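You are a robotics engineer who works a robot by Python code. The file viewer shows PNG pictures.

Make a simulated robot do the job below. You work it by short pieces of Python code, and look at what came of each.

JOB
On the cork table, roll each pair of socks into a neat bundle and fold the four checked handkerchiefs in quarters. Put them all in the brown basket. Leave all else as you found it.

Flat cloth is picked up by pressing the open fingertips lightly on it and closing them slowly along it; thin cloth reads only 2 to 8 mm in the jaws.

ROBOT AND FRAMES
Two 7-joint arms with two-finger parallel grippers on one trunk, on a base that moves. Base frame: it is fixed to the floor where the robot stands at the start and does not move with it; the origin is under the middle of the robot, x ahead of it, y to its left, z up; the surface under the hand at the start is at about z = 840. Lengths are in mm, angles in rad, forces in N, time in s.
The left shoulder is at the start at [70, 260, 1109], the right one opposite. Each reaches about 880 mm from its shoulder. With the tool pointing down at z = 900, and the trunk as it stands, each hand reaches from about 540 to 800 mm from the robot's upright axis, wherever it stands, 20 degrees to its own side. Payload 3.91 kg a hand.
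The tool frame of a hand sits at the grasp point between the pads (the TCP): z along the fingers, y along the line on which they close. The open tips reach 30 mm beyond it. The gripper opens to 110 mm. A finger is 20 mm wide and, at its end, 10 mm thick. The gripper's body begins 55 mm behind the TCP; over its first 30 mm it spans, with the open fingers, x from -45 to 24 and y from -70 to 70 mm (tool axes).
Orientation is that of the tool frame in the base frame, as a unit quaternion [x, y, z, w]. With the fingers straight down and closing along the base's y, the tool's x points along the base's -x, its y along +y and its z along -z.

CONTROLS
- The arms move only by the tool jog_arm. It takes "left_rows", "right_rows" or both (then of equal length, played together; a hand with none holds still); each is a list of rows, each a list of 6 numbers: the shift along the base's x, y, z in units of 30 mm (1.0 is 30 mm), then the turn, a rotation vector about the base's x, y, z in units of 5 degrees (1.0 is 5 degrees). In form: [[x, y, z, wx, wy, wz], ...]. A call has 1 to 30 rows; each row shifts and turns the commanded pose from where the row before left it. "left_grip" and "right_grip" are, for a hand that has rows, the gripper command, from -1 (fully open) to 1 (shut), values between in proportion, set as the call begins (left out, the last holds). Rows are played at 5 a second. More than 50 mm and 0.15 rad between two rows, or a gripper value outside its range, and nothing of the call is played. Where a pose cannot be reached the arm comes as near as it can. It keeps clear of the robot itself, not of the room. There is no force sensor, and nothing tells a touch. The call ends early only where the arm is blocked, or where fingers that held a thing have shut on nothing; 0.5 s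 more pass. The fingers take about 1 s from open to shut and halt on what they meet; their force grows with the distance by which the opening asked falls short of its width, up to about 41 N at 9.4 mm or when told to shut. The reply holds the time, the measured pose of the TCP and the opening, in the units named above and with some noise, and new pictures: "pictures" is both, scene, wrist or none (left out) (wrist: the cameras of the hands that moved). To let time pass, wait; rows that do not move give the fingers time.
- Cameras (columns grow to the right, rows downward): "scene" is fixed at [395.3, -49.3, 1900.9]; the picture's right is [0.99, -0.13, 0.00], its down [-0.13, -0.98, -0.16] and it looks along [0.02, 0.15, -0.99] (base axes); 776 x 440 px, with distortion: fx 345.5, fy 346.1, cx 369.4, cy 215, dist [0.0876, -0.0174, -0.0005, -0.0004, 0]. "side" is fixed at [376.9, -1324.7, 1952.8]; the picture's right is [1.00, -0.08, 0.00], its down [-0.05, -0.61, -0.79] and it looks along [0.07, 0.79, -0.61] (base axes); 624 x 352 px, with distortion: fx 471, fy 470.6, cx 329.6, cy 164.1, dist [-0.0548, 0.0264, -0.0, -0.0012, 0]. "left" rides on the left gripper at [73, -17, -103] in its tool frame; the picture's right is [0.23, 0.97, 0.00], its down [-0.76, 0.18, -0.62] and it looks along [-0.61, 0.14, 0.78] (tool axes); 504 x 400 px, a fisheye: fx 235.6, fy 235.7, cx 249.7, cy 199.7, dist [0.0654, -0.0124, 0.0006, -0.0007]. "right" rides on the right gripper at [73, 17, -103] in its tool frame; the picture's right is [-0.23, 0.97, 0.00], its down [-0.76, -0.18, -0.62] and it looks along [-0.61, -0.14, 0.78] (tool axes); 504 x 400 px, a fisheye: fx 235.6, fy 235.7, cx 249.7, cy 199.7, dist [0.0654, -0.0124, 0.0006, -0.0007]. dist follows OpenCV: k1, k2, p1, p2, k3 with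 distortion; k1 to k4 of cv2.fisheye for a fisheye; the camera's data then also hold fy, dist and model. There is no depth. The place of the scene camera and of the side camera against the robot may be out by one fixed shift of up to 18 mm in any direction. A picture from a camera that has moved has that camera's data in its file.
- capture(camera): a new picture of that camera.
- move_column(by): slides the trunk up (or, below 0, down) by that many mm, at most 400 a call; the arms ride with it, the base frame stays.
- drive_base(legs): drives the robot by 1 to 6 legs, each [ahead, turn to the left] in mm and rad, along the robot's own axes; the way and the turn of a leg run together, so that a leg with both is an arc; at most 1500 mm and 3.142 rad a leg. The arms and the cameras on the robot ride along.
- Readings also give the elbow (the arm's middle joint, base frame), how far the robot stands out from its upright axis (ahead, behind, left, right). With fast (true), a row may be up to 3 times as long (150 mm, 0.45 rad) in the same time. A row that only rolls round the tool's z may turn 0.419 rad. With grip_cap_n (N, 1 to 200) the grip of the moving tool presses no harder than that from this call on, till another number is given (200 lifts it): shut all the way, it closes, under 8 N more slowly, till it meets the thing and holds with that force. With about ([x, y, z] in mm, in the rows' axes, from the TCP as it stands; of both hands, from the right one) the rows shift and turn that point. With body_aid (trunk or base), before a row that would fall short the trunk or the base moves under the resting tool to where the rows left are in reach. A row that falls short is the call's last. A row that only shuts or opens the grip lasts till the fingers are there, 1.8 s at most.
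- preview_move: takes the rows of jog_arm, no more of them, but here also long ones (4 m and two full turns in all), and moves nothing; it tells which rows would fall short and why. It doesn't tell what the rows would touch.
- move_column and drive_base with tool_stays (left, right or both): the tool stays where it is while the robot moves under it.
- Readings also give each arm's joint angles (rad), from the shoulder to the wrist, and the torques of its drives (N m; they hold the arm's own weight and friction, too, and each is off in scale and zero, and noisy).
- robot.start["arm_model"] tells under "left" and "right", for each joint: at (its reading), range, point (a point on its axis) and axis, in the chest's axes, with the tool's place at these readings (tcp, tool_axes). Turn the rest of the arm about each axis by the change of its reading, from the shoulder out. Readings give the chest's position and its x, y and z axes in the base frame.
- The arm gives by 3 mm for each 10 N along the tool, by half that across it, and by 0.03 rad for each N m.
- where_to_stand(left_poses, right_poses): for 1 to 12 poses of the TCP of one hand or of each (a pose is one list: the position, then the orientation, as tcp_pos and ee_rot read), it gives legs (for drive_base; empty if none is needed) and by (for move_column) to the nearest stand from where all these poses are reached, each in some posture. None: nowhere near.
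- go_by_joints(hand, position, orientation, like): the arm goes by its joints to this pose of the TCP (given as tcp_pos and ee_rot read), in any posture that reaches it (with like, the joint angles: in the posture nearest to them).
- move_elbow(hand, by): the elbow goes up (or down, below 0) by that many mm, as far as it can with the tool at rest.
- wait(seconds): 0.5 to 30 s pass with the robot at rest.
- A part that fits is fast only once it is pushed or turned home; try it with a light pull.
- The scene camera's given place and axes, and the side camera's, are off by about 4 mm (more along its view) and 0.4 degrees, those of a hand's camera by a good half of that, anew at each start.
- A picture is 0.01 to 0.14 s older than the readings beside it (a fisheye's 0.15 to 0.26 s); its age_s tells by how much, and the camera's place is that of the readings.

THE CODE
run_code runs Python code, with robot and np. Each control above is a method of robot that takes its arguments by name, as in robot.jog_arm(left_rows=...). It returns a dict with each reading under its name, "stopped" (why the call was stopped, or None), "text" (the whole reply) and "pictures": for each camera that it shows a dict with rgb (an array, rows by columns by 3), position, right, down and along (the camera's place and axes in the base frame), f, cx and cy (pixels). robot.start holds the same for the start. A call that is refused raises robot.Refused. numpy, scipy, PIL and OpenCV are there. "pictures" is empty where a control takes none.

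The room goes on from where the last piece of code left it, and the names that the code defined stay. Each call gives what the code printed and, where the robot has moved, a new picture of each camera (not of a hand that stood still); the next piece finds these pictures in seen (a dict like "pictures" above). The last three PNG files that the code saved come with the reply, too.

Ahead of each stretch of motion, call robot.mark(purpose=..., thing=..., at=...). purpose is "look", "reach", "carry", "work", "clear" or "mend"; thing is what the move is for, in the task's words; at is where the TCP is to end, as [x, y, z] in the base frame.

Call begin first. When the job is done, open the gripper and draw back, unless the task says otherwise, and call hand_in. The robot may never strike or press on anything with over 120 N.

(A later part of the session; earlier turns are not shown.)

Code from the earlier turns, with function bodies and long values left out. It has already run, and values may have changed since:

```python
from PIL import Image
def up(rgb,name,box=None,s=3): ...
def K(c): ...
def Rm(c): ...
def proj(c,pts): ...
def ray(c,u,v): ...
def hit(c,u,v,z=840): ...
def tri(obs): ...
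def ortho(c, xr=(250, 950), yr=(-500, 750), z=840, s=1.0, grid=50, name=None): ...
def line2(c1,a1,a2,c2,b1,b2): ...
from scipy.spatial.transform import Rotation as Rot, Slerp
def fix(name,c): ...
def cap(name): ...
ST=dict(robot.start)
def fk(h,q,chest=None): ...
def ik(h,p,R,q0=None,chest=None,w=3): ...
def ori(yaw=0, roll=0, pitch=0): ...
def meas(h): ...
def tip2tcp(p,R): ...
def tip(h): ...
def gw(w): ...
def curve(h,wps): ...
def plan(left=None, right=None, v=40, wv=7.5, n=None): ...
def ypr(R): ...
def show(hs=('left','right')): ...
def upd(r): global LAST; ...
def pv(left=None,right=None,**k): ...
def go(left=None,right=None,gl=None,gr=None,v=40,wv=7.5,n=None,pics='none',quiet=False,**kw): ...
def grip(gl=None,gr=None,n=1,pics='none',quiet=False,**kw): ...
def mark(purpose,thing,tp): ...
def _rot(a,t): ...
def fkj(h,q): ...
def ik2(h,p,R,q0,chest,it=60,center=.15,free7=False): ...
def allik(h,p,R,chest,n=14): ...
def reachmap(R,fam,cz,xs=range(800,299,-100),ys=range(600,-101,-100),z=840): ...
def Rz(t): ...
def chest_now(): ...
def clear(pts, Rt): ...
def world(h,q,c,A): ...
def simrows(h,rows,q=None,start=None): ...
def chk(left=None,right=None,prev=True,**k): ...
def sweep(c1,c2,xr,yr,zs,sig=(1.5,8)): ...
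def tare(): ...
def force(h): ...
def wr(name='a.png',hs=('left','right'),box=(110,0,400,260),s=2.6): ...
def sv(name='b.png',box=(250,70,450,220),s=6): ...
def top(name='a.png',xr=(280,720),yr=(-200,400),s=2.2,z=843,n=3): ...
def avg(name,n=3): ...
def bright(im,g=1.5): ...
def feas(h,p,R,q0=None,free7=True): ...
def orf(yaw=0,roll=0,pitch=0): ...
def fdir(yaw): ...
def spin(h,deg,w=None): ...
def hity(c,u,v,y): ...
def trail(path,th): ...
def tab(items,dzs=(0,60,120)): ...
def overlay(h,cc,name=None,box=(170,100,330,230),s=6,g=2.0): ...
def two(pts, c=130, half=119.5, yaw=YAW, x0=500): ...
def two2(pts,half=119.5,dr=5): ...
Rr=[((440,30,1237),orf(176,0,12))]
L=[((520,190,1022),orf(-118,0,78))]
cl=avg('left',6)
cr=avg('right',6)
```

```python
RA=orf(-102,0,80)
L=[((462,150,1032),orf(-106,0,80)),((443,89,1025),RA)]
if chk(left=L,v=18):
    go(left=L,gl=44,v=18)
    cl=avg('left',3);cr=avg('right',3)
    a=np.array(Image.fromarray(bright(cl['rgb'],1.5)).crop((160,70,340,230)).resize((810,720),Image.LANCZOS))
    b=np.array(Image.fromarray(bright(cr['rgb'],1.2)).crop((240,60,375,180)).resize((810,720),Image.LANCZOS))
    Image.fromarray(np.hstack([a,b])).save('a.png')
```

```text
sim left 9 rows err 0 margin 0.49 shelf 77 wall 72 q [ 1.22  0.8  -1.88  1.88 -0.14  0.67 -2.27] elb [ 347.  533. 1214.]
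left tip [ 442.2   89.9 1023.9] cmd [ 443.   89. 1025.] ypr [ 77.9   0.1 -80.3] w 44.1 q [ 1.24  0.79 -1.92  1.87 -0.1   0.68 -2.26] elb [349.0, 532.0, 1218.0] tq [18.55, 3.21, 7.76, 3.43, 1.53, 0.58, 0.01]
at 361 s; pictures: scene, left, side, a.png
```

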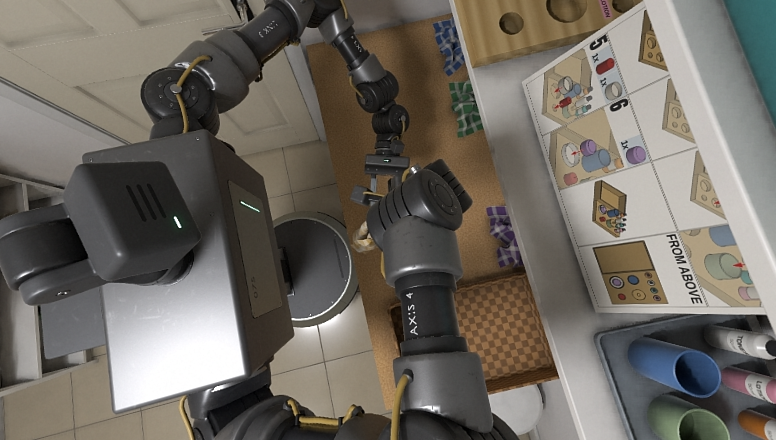

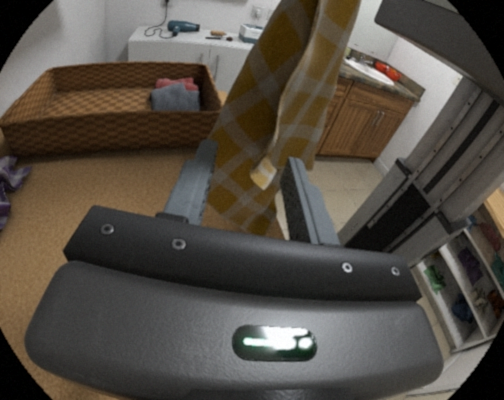

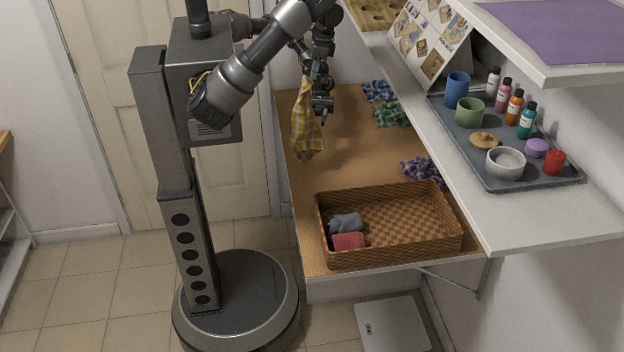

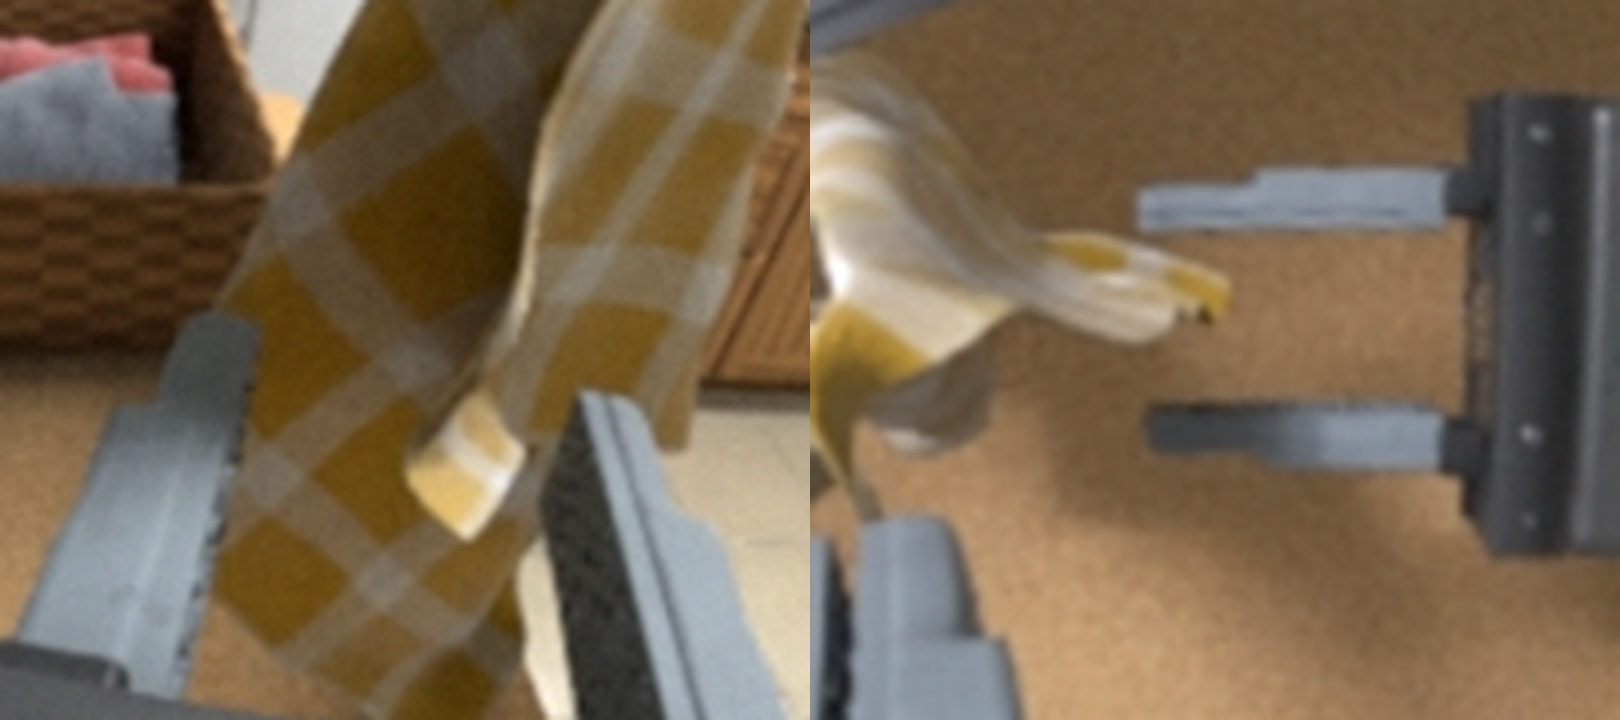

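```python
grip(gl=0,grip_cap_n=20)
cl=avg('left',3);cr=avg('right',3)
a=np.array(Image.fromarray(bright(cl['rgb'],1.5)).crop((160,70,340,230)).resize((810,720),Image.LANCZOS))
b=np.array(Image.fromarray(bright(cr['rgb'],1.2)).crop((240,60,375,180)).resize((810,720),Image.LANCZOS))
Image.fromarray(np.hstack([a,b])).save('a.png')
L=[((452,175,1060),orf(-96,0,62)),((456,235,1125),orf(-88,0,38)),((455,248,1150),orf(-85,0,24))]
Rr=[((452,25,1212),orf(145,0,14)),((470,12,1168),orf(110,0,15)),((476,8,1150),orf(95,0,16))]
print(chk(left=L,right=Rr,v=25))
```

```text
left tip [ 443.1   90.  1024.4] cmd [ 443.   89. 1025.] ypr [ 77.9   0.2 -80.3] w 1.7 q [ 1.24  0.79 -1.92  1.87 -0.1   0.68 -2.25] elb [349.0, 532.0, 1218.0] tq [18.79, 3.12, 7.83, 3.54, 1.48, 0.52, -0.04]
 sim left 12 rows err 0 margin 0.23 shelf 86 wall 19 q [ 2.08  0.93 -1.87  2.28 -1.03  0.38 -1.69] elb [ 301.  564. 1433.]
 sim right 12 rows err 0 margin 0.36 shelf 83 wall 586 q [ 2.12  0.28 -1.86  2.15 -0.89  0.26 -1.17] elb [ 493. -302. 1506.]
True
at 363 s; pictures: scene, left, side, a.png
```

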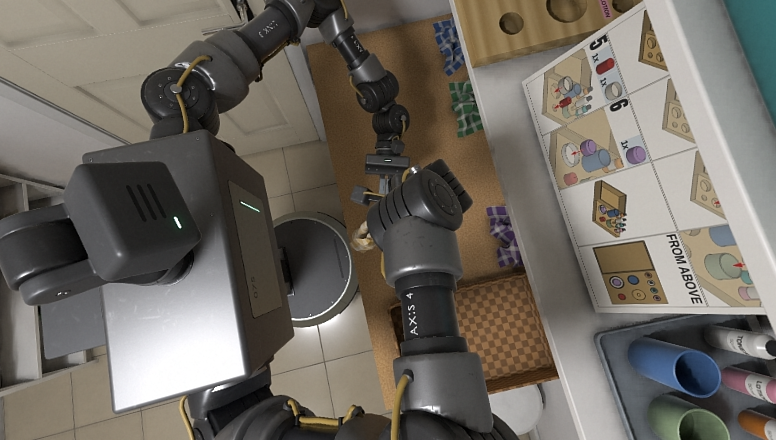

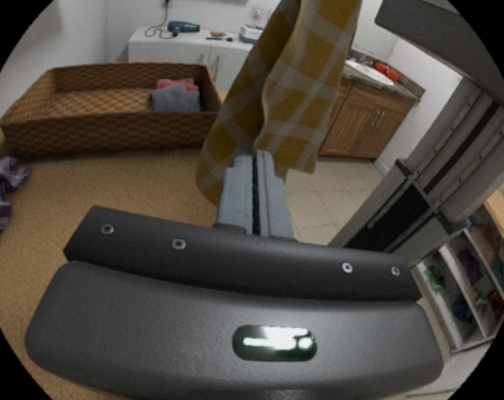

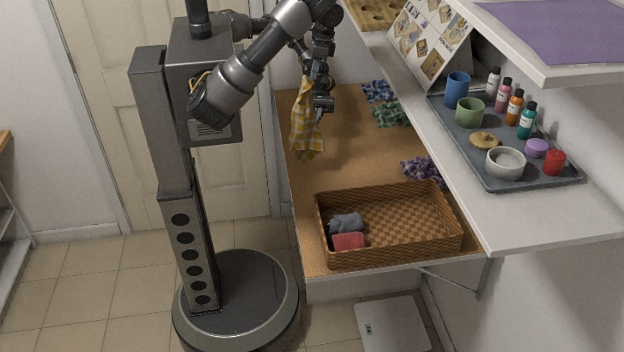

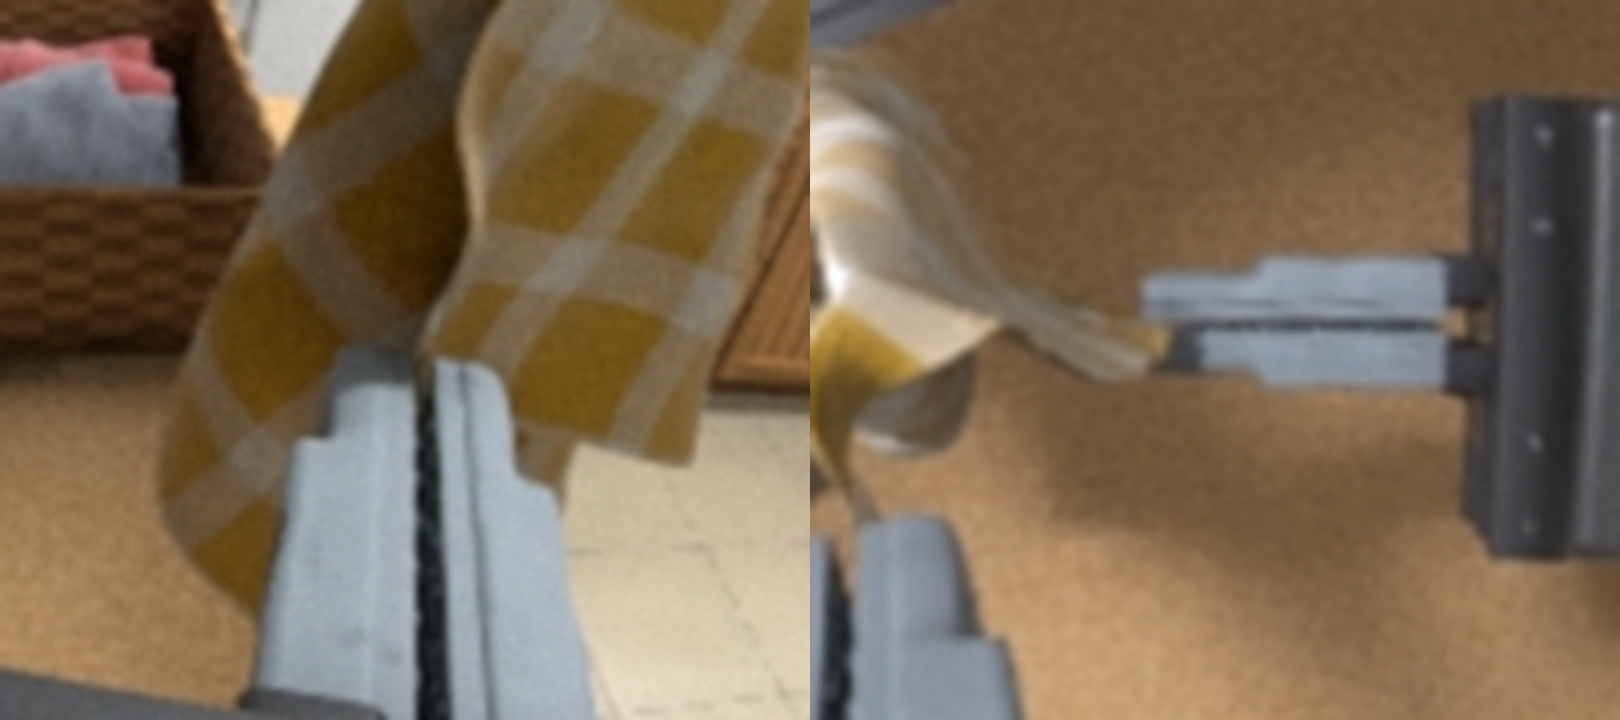

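```python
L=[((455,155,1060),orf(-97,0,58)),((462,215,1120),orf(-89,0,34)),((462,245,1145),orf(-86,0,20))]
Rr=[((452,12,1212),orf(145,0,14)),((474,-6,1166),orf(110,0,15)),((480,-10,1145),orf(94,0,16))]
if chk(left=L,right=Rr,v=25):
    mark('mend','yellow handkerchief',L[-1][0])
    go(left=L,right=Rr,v=25)
    sv('a.png',(280,50,390,190),6);wr('c.png',box=(0,0,504,300),s=1.6);top('b.png',xr=(380,660),yr=(-100,400),s=2)
```

```text
sim left 12 rows err 0 margin 0.26 shelf 78 wall 41 q [ 2.1   0.85 -1.91  2.26 -1.04  0.37 -1.69] elb [ 320.  546. 1448.]
 sim right 12 rows err 0 margin 0.33 shelf 80 wall 589 q [ 2.12  0.32 -1.89  2.18 -0.89  0.25 -1.18] elb [ 492. -319. 1503.]
left tip [ 461.4  245.6 1143.8] cmd [ 462.  245. 1145.] ypr [ 94.   -0.  -20.3] w 1.8 q [ 2.12  0.85 -1.95  2.26 -1.01  0.36 -1.69] elb [317.0, 545.0, 1453.0] tq [16.83, -3.97, 7.77, -1.44, 0.87, -0.15, 0.11]
right tip [ 478.9   -9.4 1145.1] cmd [ 480.  -10. 1145.] ypr [-85.5   0.3 -16.1] w 1.5 q [ 2.12  0.32 -1.89  2.19 -0.88  0.24 -1.18] elb [492.0, -319.0, 1504.0] tq [15.15, 1.46, 2.92, -4.38, 0.19, 0.11, 0.07]
at 369 s; pictures: scene, right, left, side, a.png, c.png, b.png
```

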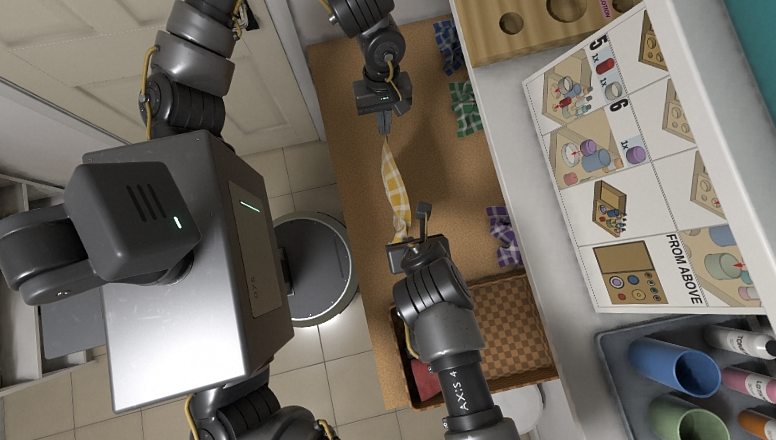

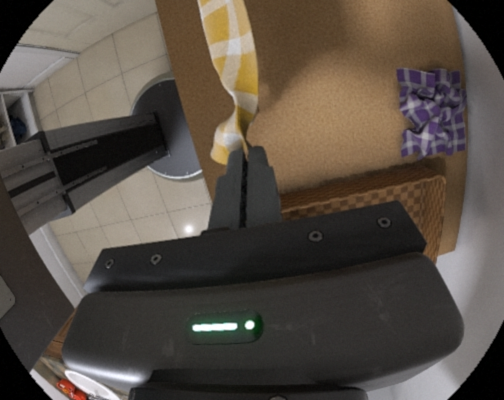

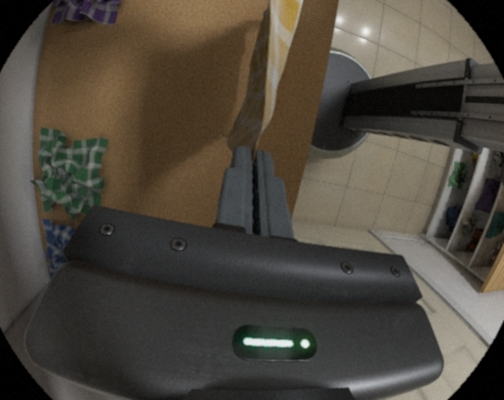

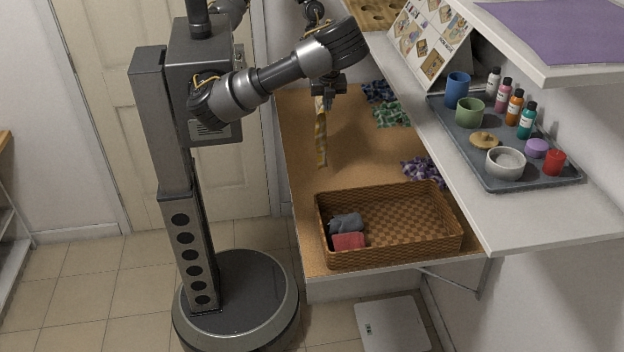

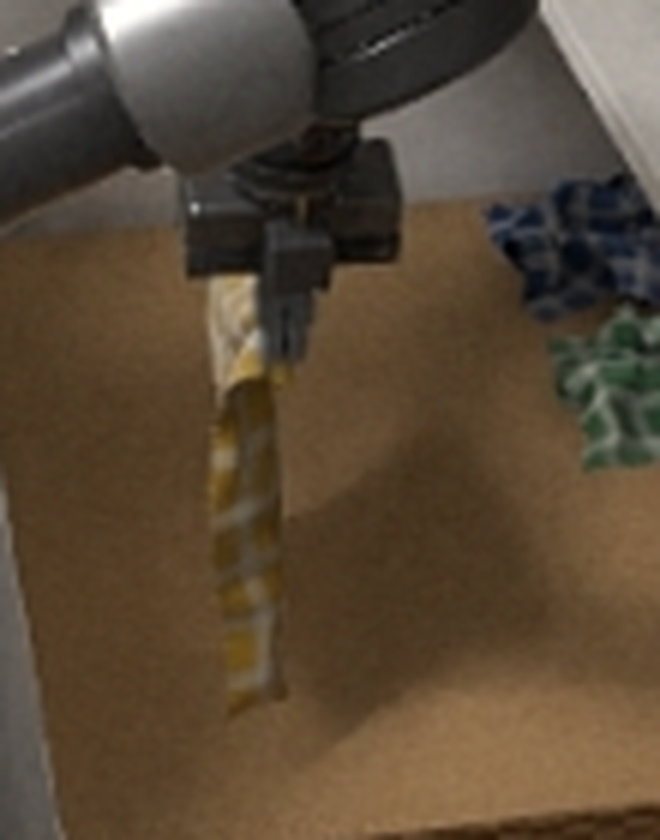

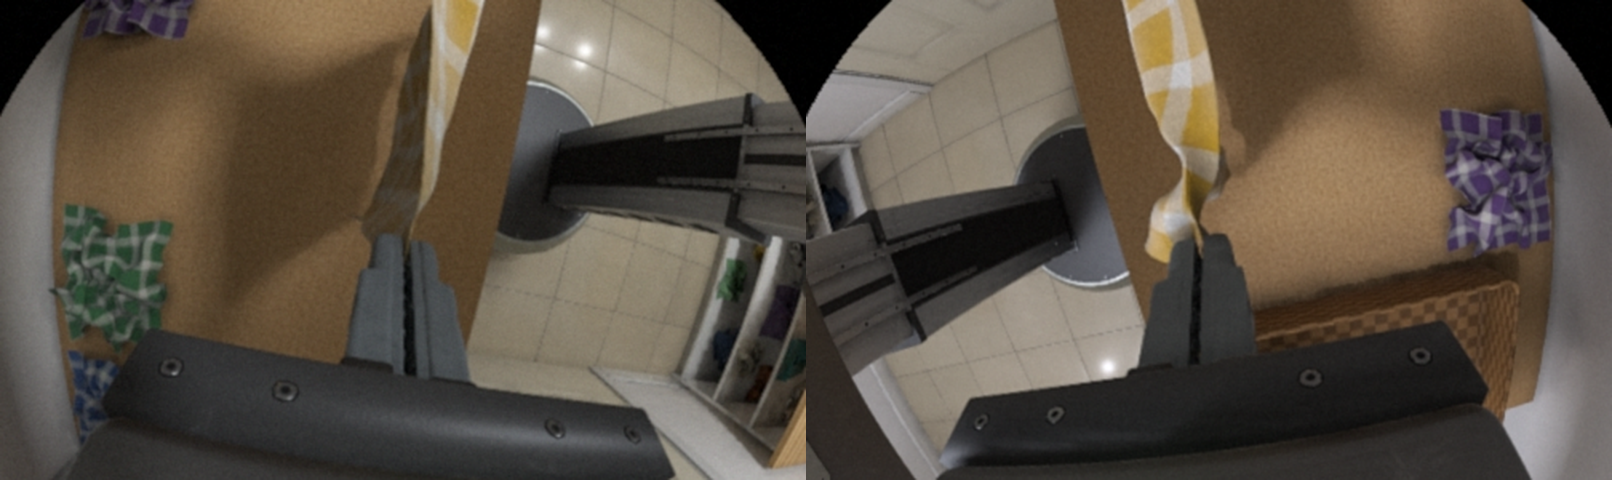

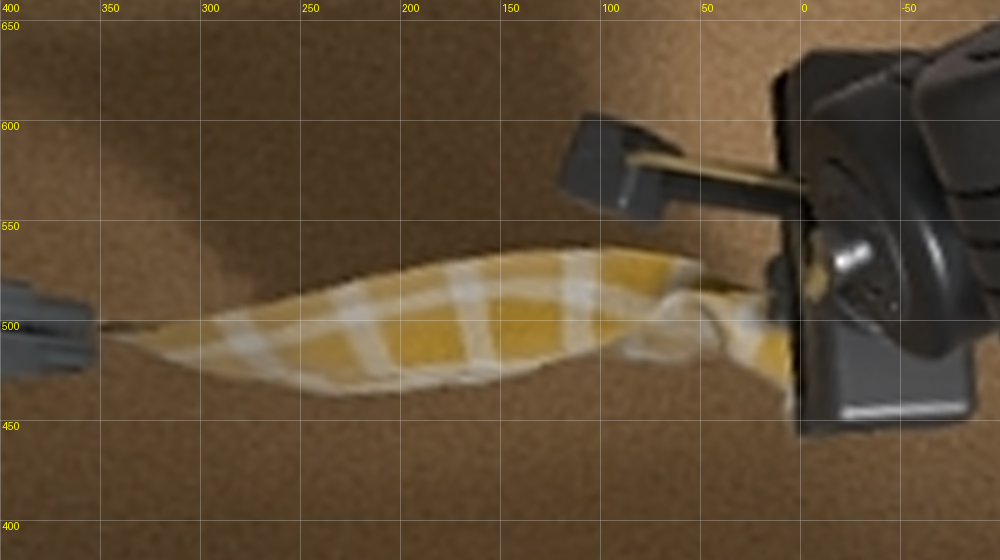

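```python
cl=avg('left',6);cr=avg('right',6);cs=avg('side',8);ct=avg('scene',8)
a=np.array(Image.fromarray(bright(cr['rgb'],1.2)).crop((180,0,290,180)).resize((550,900),Image.LANCZOS))
b=np.array(Image.fromarray(bright(cl['rgb'],1.4)).crop((210,0,320,180)).resize((550,900),Image.LANCZOS))
Image.fromarray(np.hstack([a,b])).save('a.png')
up(bright(ct['rgb'],1.1),'b.png',(365,125,435,255),7)
up(bright(cs['rgb'],1.5),'c.png',(305,90,345,175),11)
```

```text
at 369 s; pictures: a.png, b.png, c.png
```

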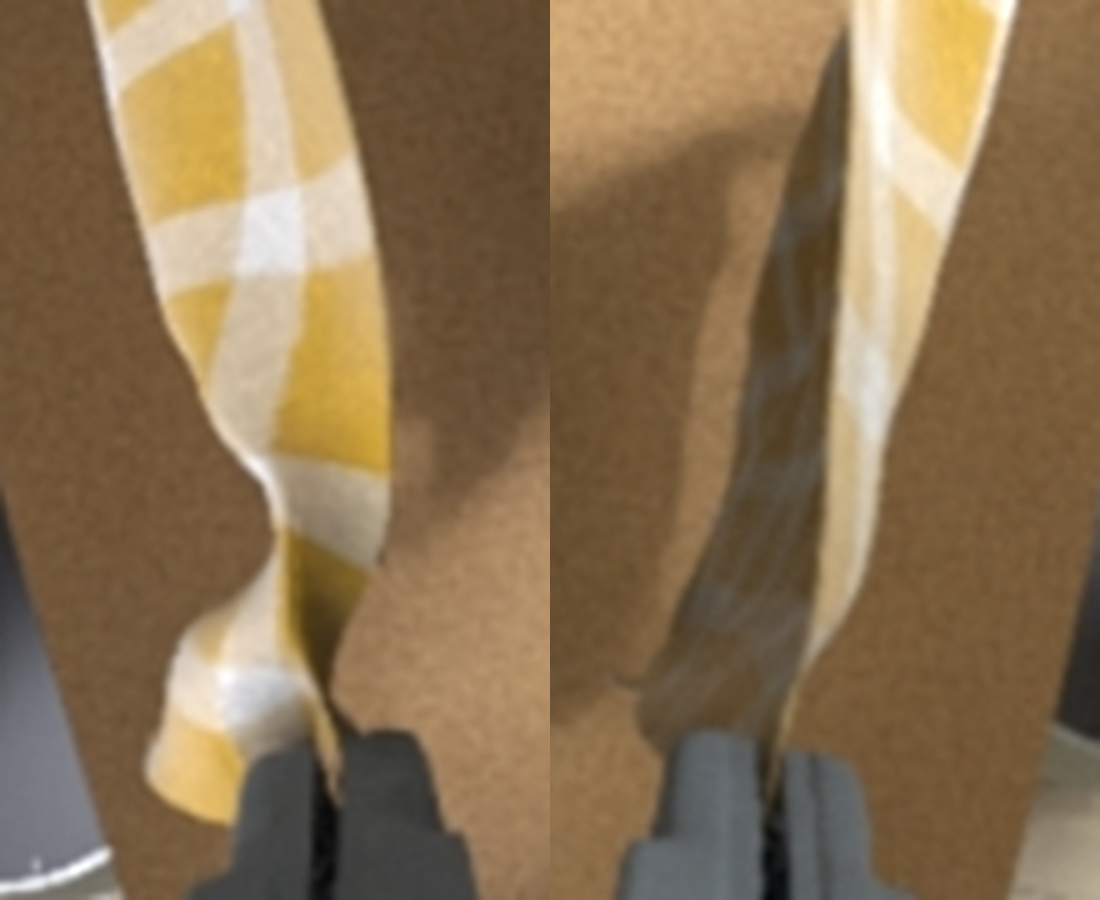

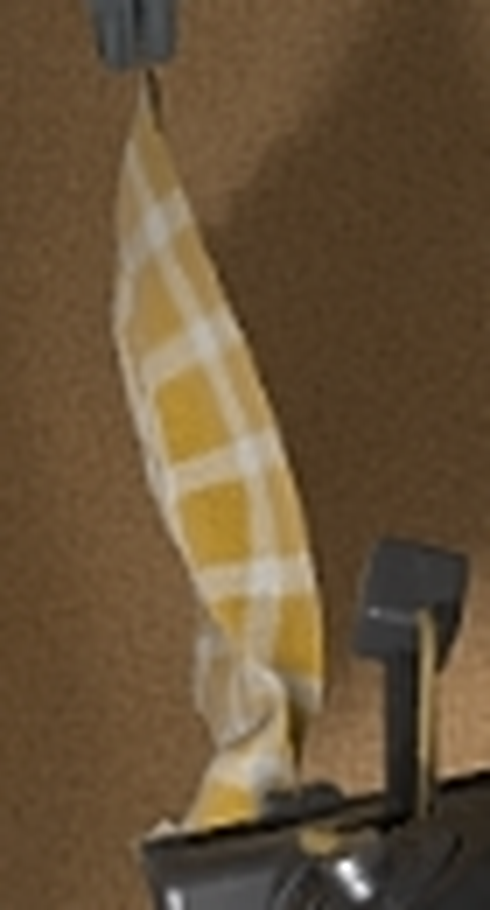

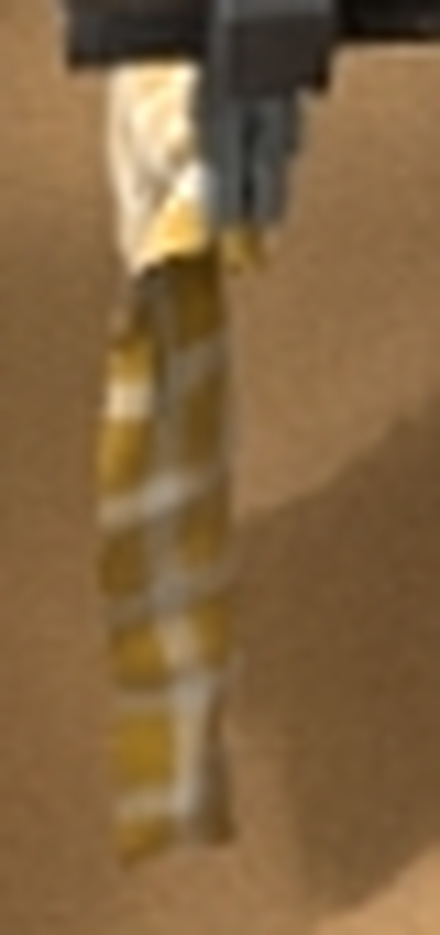

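```python
Rr=[((480,-10,1145),orf(50,10,8)),((480,-12,1145),orf(4,16,-4))]
if chk(right=Rr,v=25,wv=8):
    go(right=Rr,v=25,wv=8)
    sv('a.png',(280,50,390,190),6);wr('c.png',box=(0,0,504,300),s=1.6);top('b.png',xr=(380,660),yr=(-100,400),s=2)
```

```text
sim right 13 rows err 0 margin 0.33 shelf 53 wall 642 q [ 2.07  0.34 -1.84  2.13 -0.93  0.33  0.34] elb [ 500. -326. 1487.]
right tip [ 478.4  -10.8 1145.5] cmd [ 480.  -12. 1145.] ypr [-175.8  -16.3    3.9] w 2.0 q [ 2.05  0.35 -1.83  2.14 -0.94  0.32  0.34] elb [501.0, -327.0, 1484.0] tq [15.23, 2.68, 2.26, -2.75, -0.65, 0.19, 0.18]
at 372 s; pictures: scene, right, side, a.png, c.png, b.png
```

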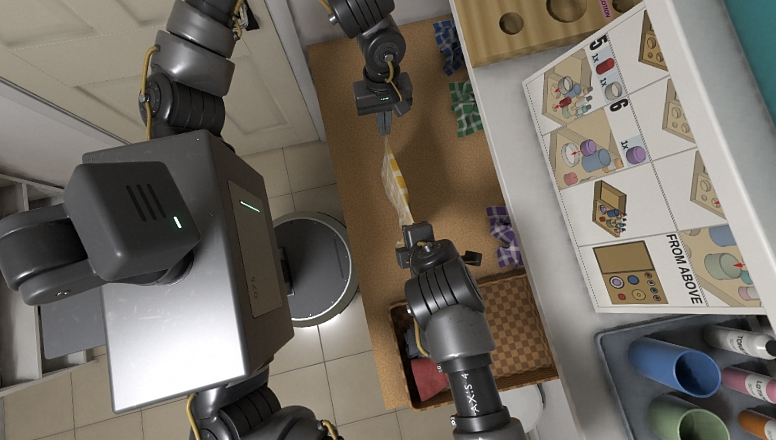

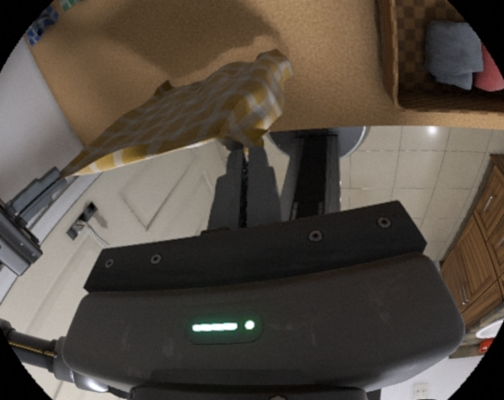

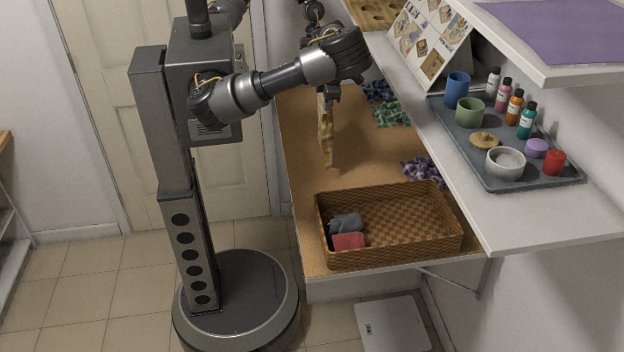

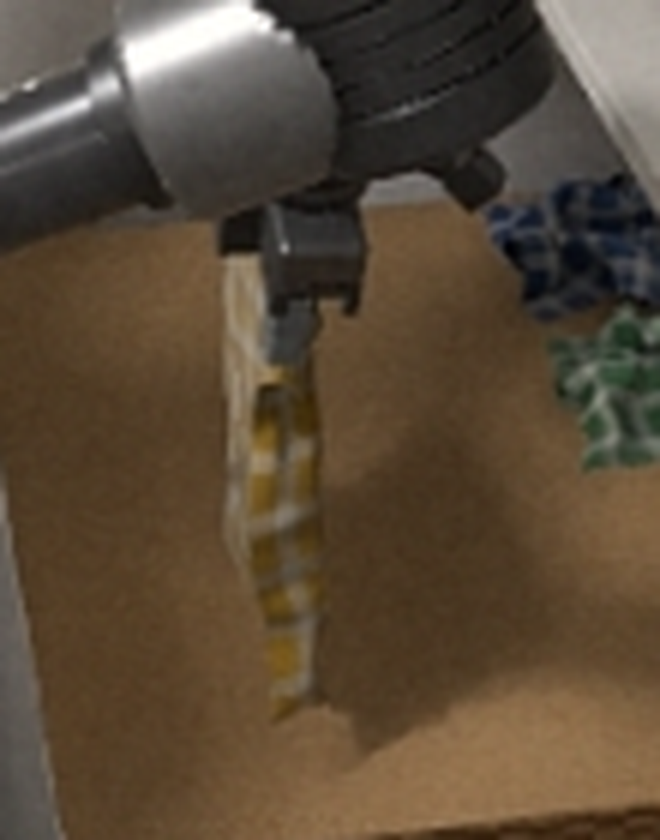

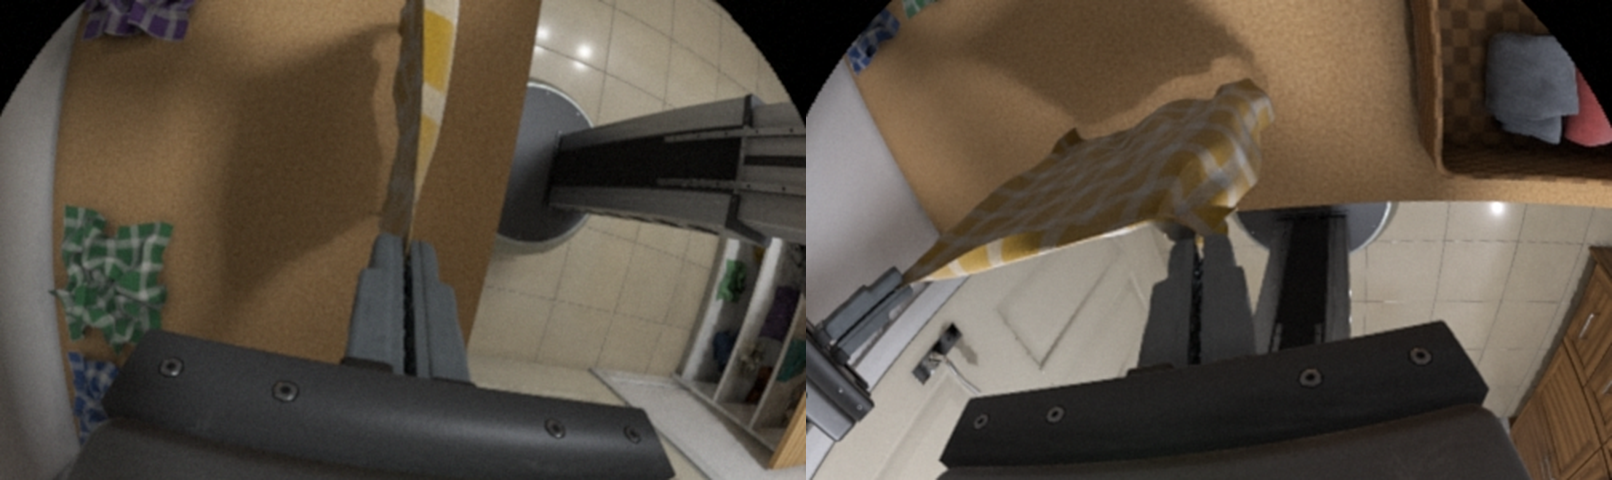

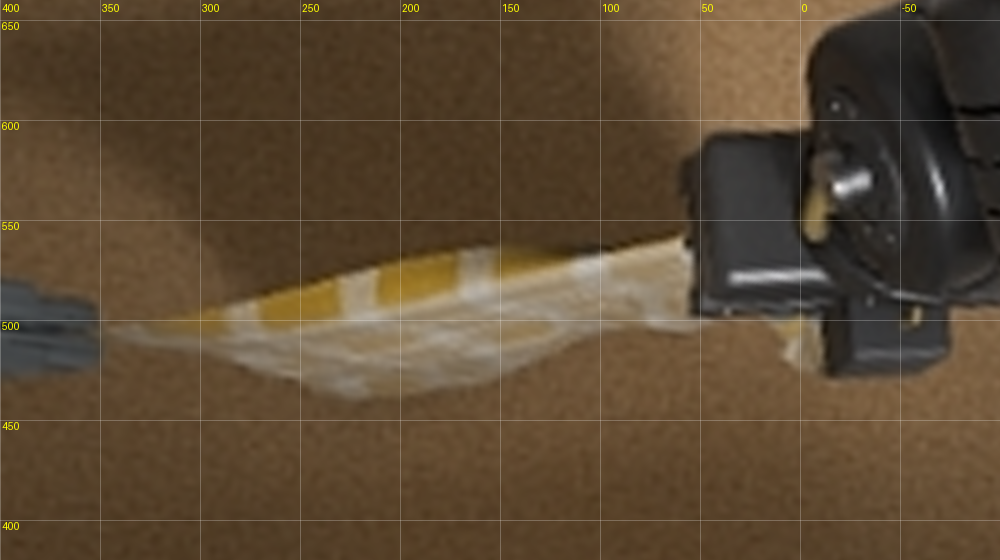

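```python
cl=avg('left',6);cr=avg('right',6);cs=avg('side',8)
up(bright(cr['rgb'],1.7),'a.png',(150,35,320,175),7)
up(bright(cs['rgb'],1.5),'c.png',(305,90,345,175),11)
up(bright(cl['rgb'],1.7),'b.png',(215,0,315,170),5)
```

```text
at 372 s; pictures: a.png, c.png, b.png
```

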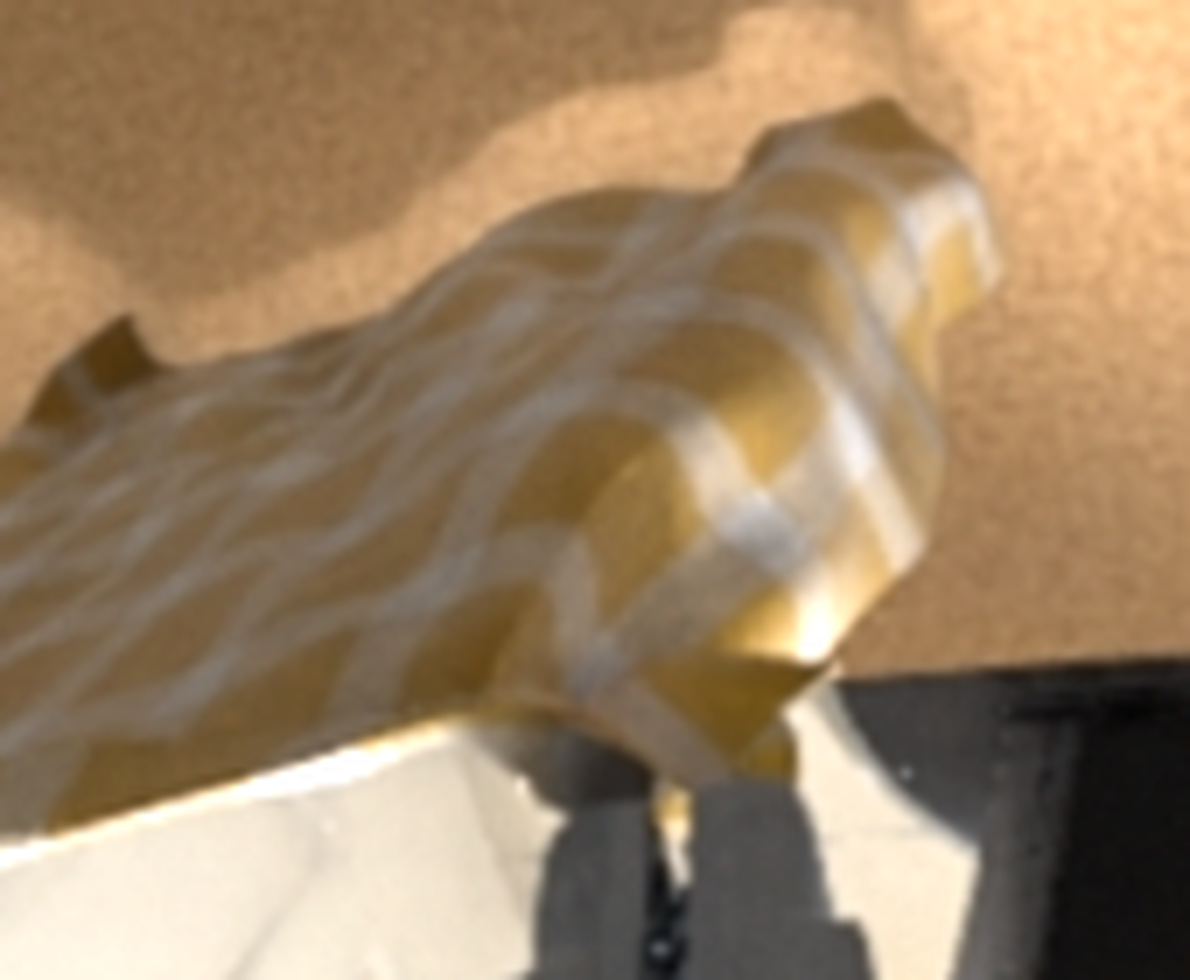

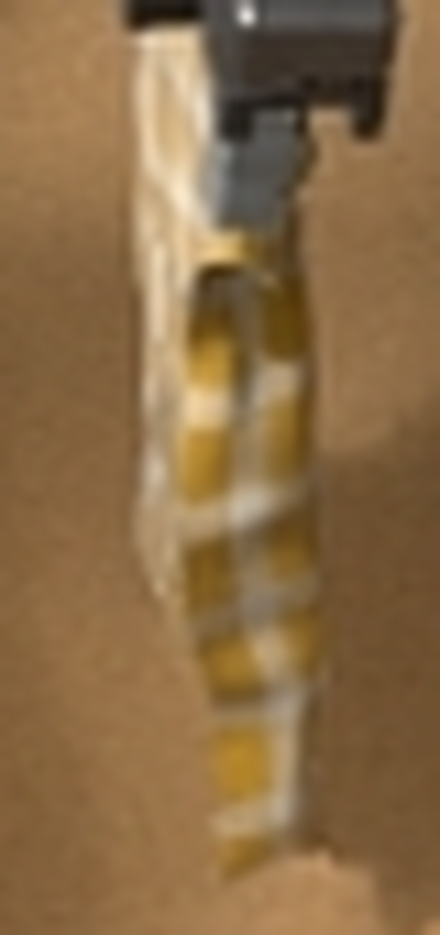

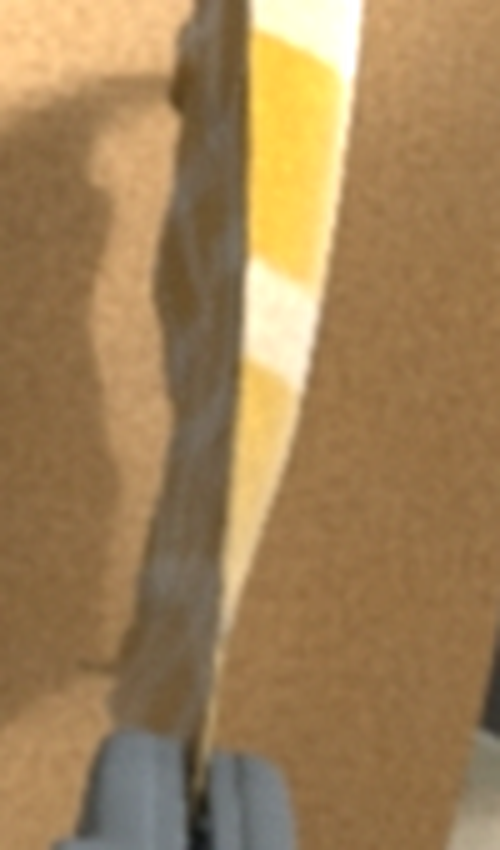

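```python
Rr=[((480,-8,1145),orf(50,10,10)),((481,-8,1145),orf(110,0,16)),((482,-8,1145),orf(168,-16,0))]
if chk(right=Rr,v=25,wv=8):
    go(right=Rr,v=25,wv=8)
    sv('a.png',(280,50,390,190),6);wr('c.png',box=(0,0,504,300),s=1.6);top('b.png',xr=(380,660),yr=(-100,400),s=2)
```

```text
sim right 22 rows err 0 margin 0.29 shelf 54 wall 640 q [ 2.17  0.28 -1.94  2.22 -0.85  0.17 -2.42] elb [ 484. -306. 1522.]
right tip [ 480.5   -7.7 1145.2] cmd [ 482.   -8. 1145.] ypr [-11.6  15.9  -0.1] w 1.5 q [ 2.18  0.28 -1.94  2.23 -0.85  0.17 -2.42] elb [482.0, -306.0, 1522.0] tq [13.74, 1.61, 2.02, -3.42, -0.46, 0.26, -0.06]
at 378 s; pictures: scene, right, side, a.png, c.png, b.png
```

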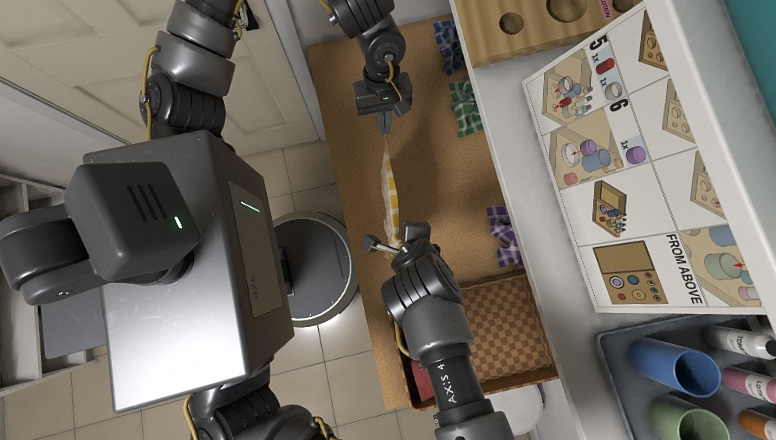

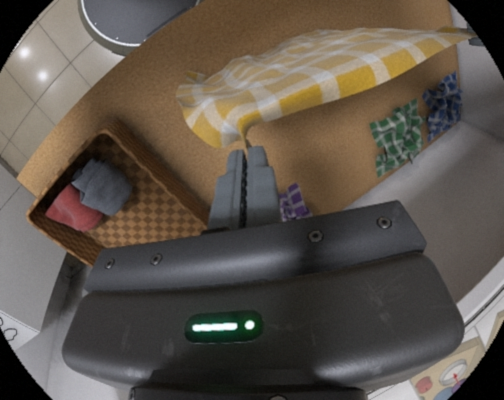

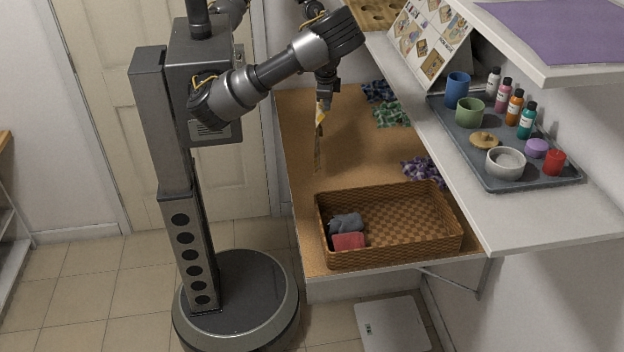

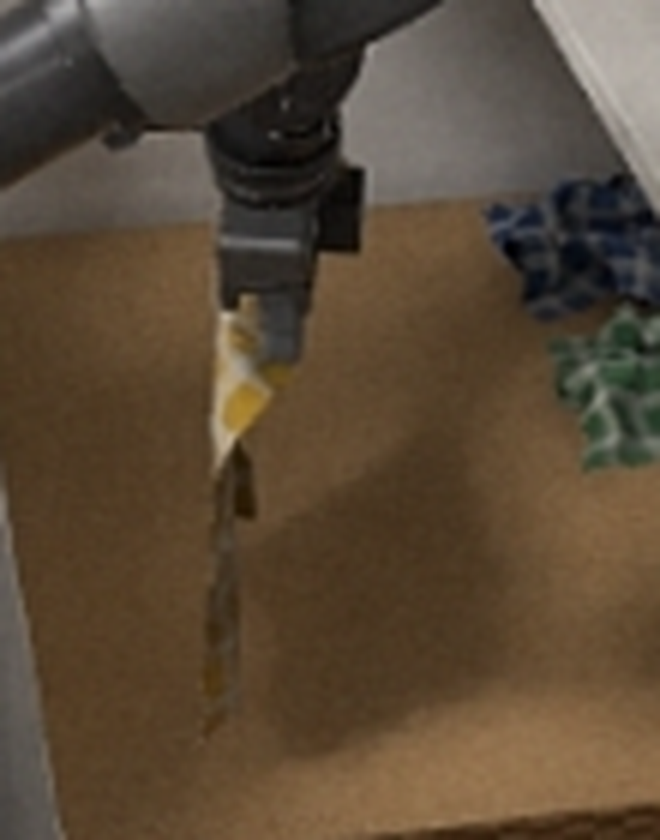

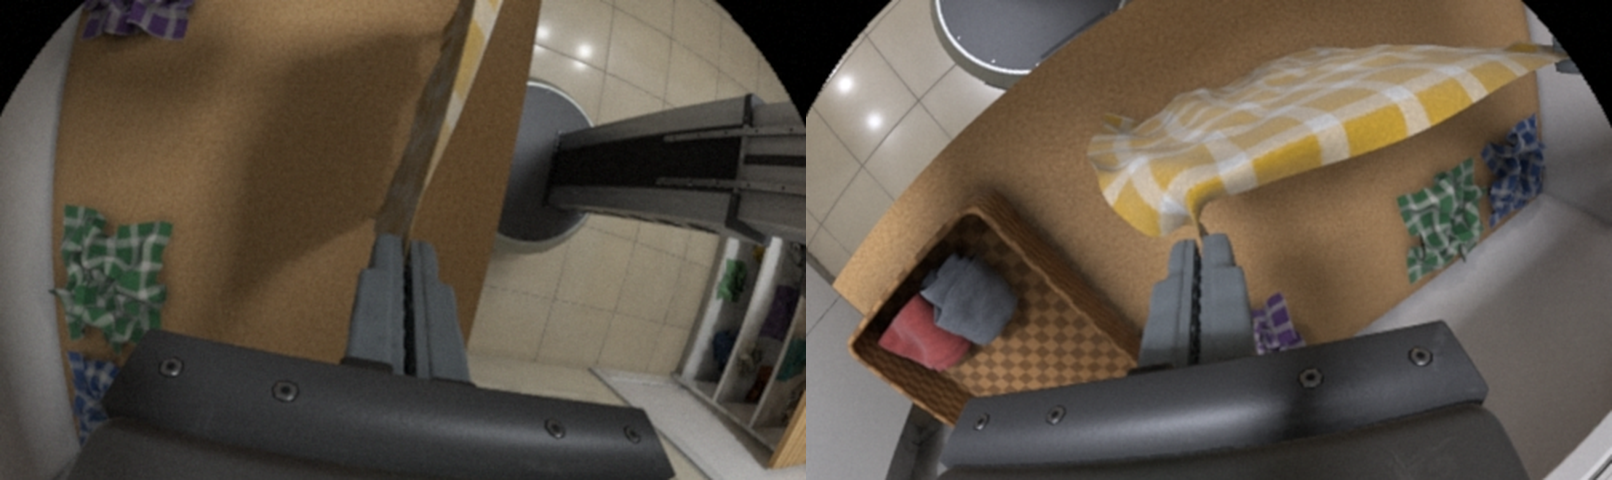

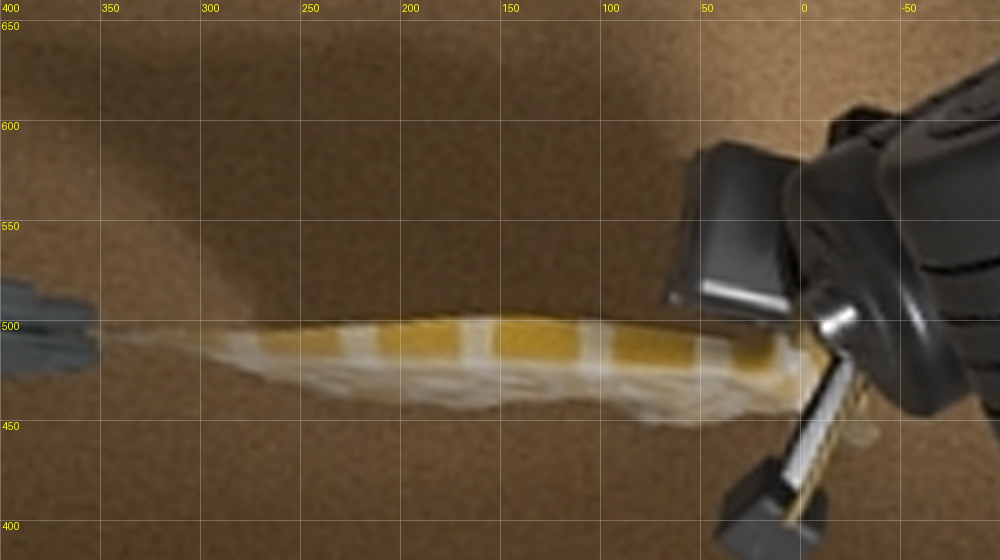

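```python
cl=avg('left',3);cr=avg('right',3);cs=avg('side',4)
print(tri([(cs,313.8,173.7),(cr,185,72)]),tri([(cs,321.7,136.2),(cl,233,137)]))
def tilt(R,deg,yaw=4): # + : tips toward the far side
    return Rot.from_rotvec(-np.radians(deg)*np.array([-np.sin(np.radians(yaw)),np.cos(np.radians(yaw)),0])).as_matrix()@R
def two3(pts,half=127,RL0=orf(-90,0,20),RR0=orf(164,-16,0)):
    L=[];R=[]
    for x,y,z,yaw,t in pts:
        s=np.array([-np.sin(np.radians(yaw)),np.cos(np.radians(yaw))]);m=np.array([x,y]);Z_=Rot.from_euler('z',yaw,degrees=True).as_matrix()
        L.append(((*(m+s*half),z),tilt(Z_@RL0,t,yaw)));R.append(((*(m-s*half),z),tilt(Z_@RR0,t,yaw)))
    return L,R
L,Rr=two3([(540,150,1148,3,16),(585,165,1135,2,27),(583,165,1116,2,26),(545,164,1094,2,16),(500,162,1058,2,4)])
print(chk(left=L,right=Rr,v=22))
```

```text
(array([429.9, -18.9, 881.5]), [0.3, 0.3]) (array([473.1, 247. , 861.6]), [4.6, 4.6])
 sim left 13 rows err 0 margin 0.27 shelf 4 wall 47 q [ 1.92  0.92 -2.03  2.13 -0.96  0.18 -2.01] elb [ 320.  563. 1393.]
 sim right 13 rows err 0 margin 0.30 shelf 70 wall 611 q [ 1.97  0.12 -2.01  2.11 -0.86 -0.09 -2.43] elb [ 519. -243. 1454.]
False
at 378 s; pictures: scene, side
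```

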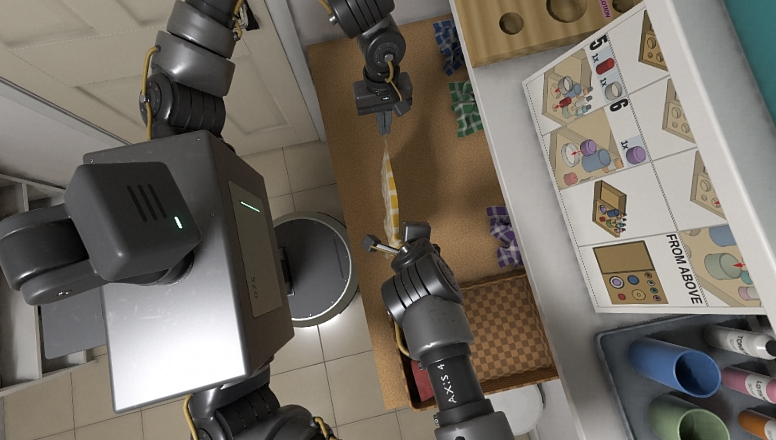

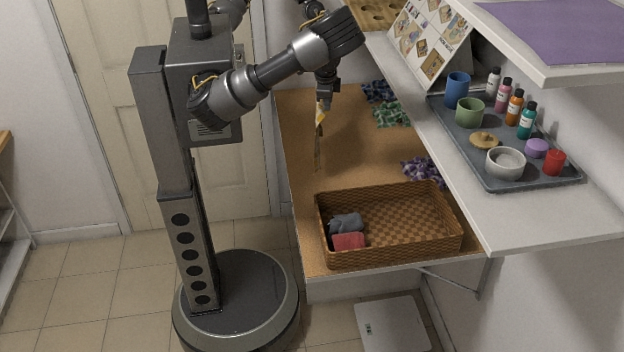

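```python
c0=np.array(ST['chest position']);print(c0)
it=[('left',(x,y,857),orf(0,ro,pi)) for x,y in[(480,40),(480,80),(550,40),(550,80)] for ro,pi in[(20,0),(30,0),(40,0),(30,15),(40,15)]]
it+=[('right',(480,y,846),orf(0,2,pi)) for y in(40,80) for pi in(20,35)]
tab(it,dzs=(-60,0,60,120))
```

```text
[  67.8  -10.4 1319.5]
l (480, 40, 857) [-0. 20. -0.] 0.03/ 98/358 | 0.03/101/358 | 0.03/117/358 | 0.03/139/358
l (480, 40, 857) [-0. 30. -0.]      -       |      -       |      -       |      -      
l (480, 40, 857) [-0. 40. -0.]      -       |      -       |      -       |      -      
l (480, 40, 857) [-0. 30. 15.]      -       |      -       |      -       |      -      
l (480, 40, 857) [-0. 40. 15.]      -       |      -       |      -       | 0.15/242/358
l (480, 80, 857) [-0. 20. -0.] 0.12/ 85/358 | 0.12/ 87/358 | 0.13/100/358 | 0.14/127/358
l (480, 80, 857) [-0. 30. -0.]      -       |      -       |      -       |      -      
l (480, 80, 857) [-0. 40. -0.]      -       |      -       |      -       | 0.09/195/358
l (480, 80, 857) [-0. 30. 15.]      -       |      -       |      -       | 0.00/159/358
l (480, 80, 857) [-0. 40. 15.]      -       |      -       |      -       | 0.10/235/358
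l (550, 40, 857) [-0. 20. -0.] 0.01/100/358 | 0.00/105/358 |      -       |      -      
l (550, 40, 857) [-0. 30. -0.]      -       |      -       |      -       |      -      
l (550, 40, 857) [-0. 40. -0.]      -       |      -       |      -       |      -      
l (550, 40, 857) [-0. 30. 15.]      -       |      -       |      -       | 0.17/180/358
l (550, 40, 857) [-0. 40. 15.]      -       |      -       | 0.10/197/358 | 0.08/217/358
l (550, 80, 857) [-0. 20. -0.] 0.11/ 86/358 | 0.11/ 91/358 | 0.09/ 94/358 | 0.05/ 83/358
l (550, 80, 857) [-0. 30. -0.]      -       |      -       |      -       |      -      
l (550, 80, 857) [-0. 40. -0.]      -       |      -       |      -       |      -      
l (550, 80, 857) [-0. 30. 15.]      -       |      -       | 0.01/130/358 | 0.22/155/358
l (550, 80, 857) [-0. 40. 15.]      -       |      -       |      -       | 0.19/198/358
r (480, 40, 846) [-0.  2. 20.] 0.17/ 72/573 | 0.21/ 76/573 | 0.25/ 96/573 | 0.35/162/573
r (480, 40, 846) [-0.  2. 35.]      -       | 0.01/108/563 | 0.05/123/570 | 0.47/202/571
r (480, 80, 846) [-0.  2. 20.] 0.10/ 82/533 | 0.14/ 88/533 | 0.21/110/533 | 0.34/189/533
r (480, 80, 846) [-0.  2. 35.]      -       |      -       | 0.04/142/531 | 0.38/211/531
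at 378 s; pictures: none, as the robot has not moved
```

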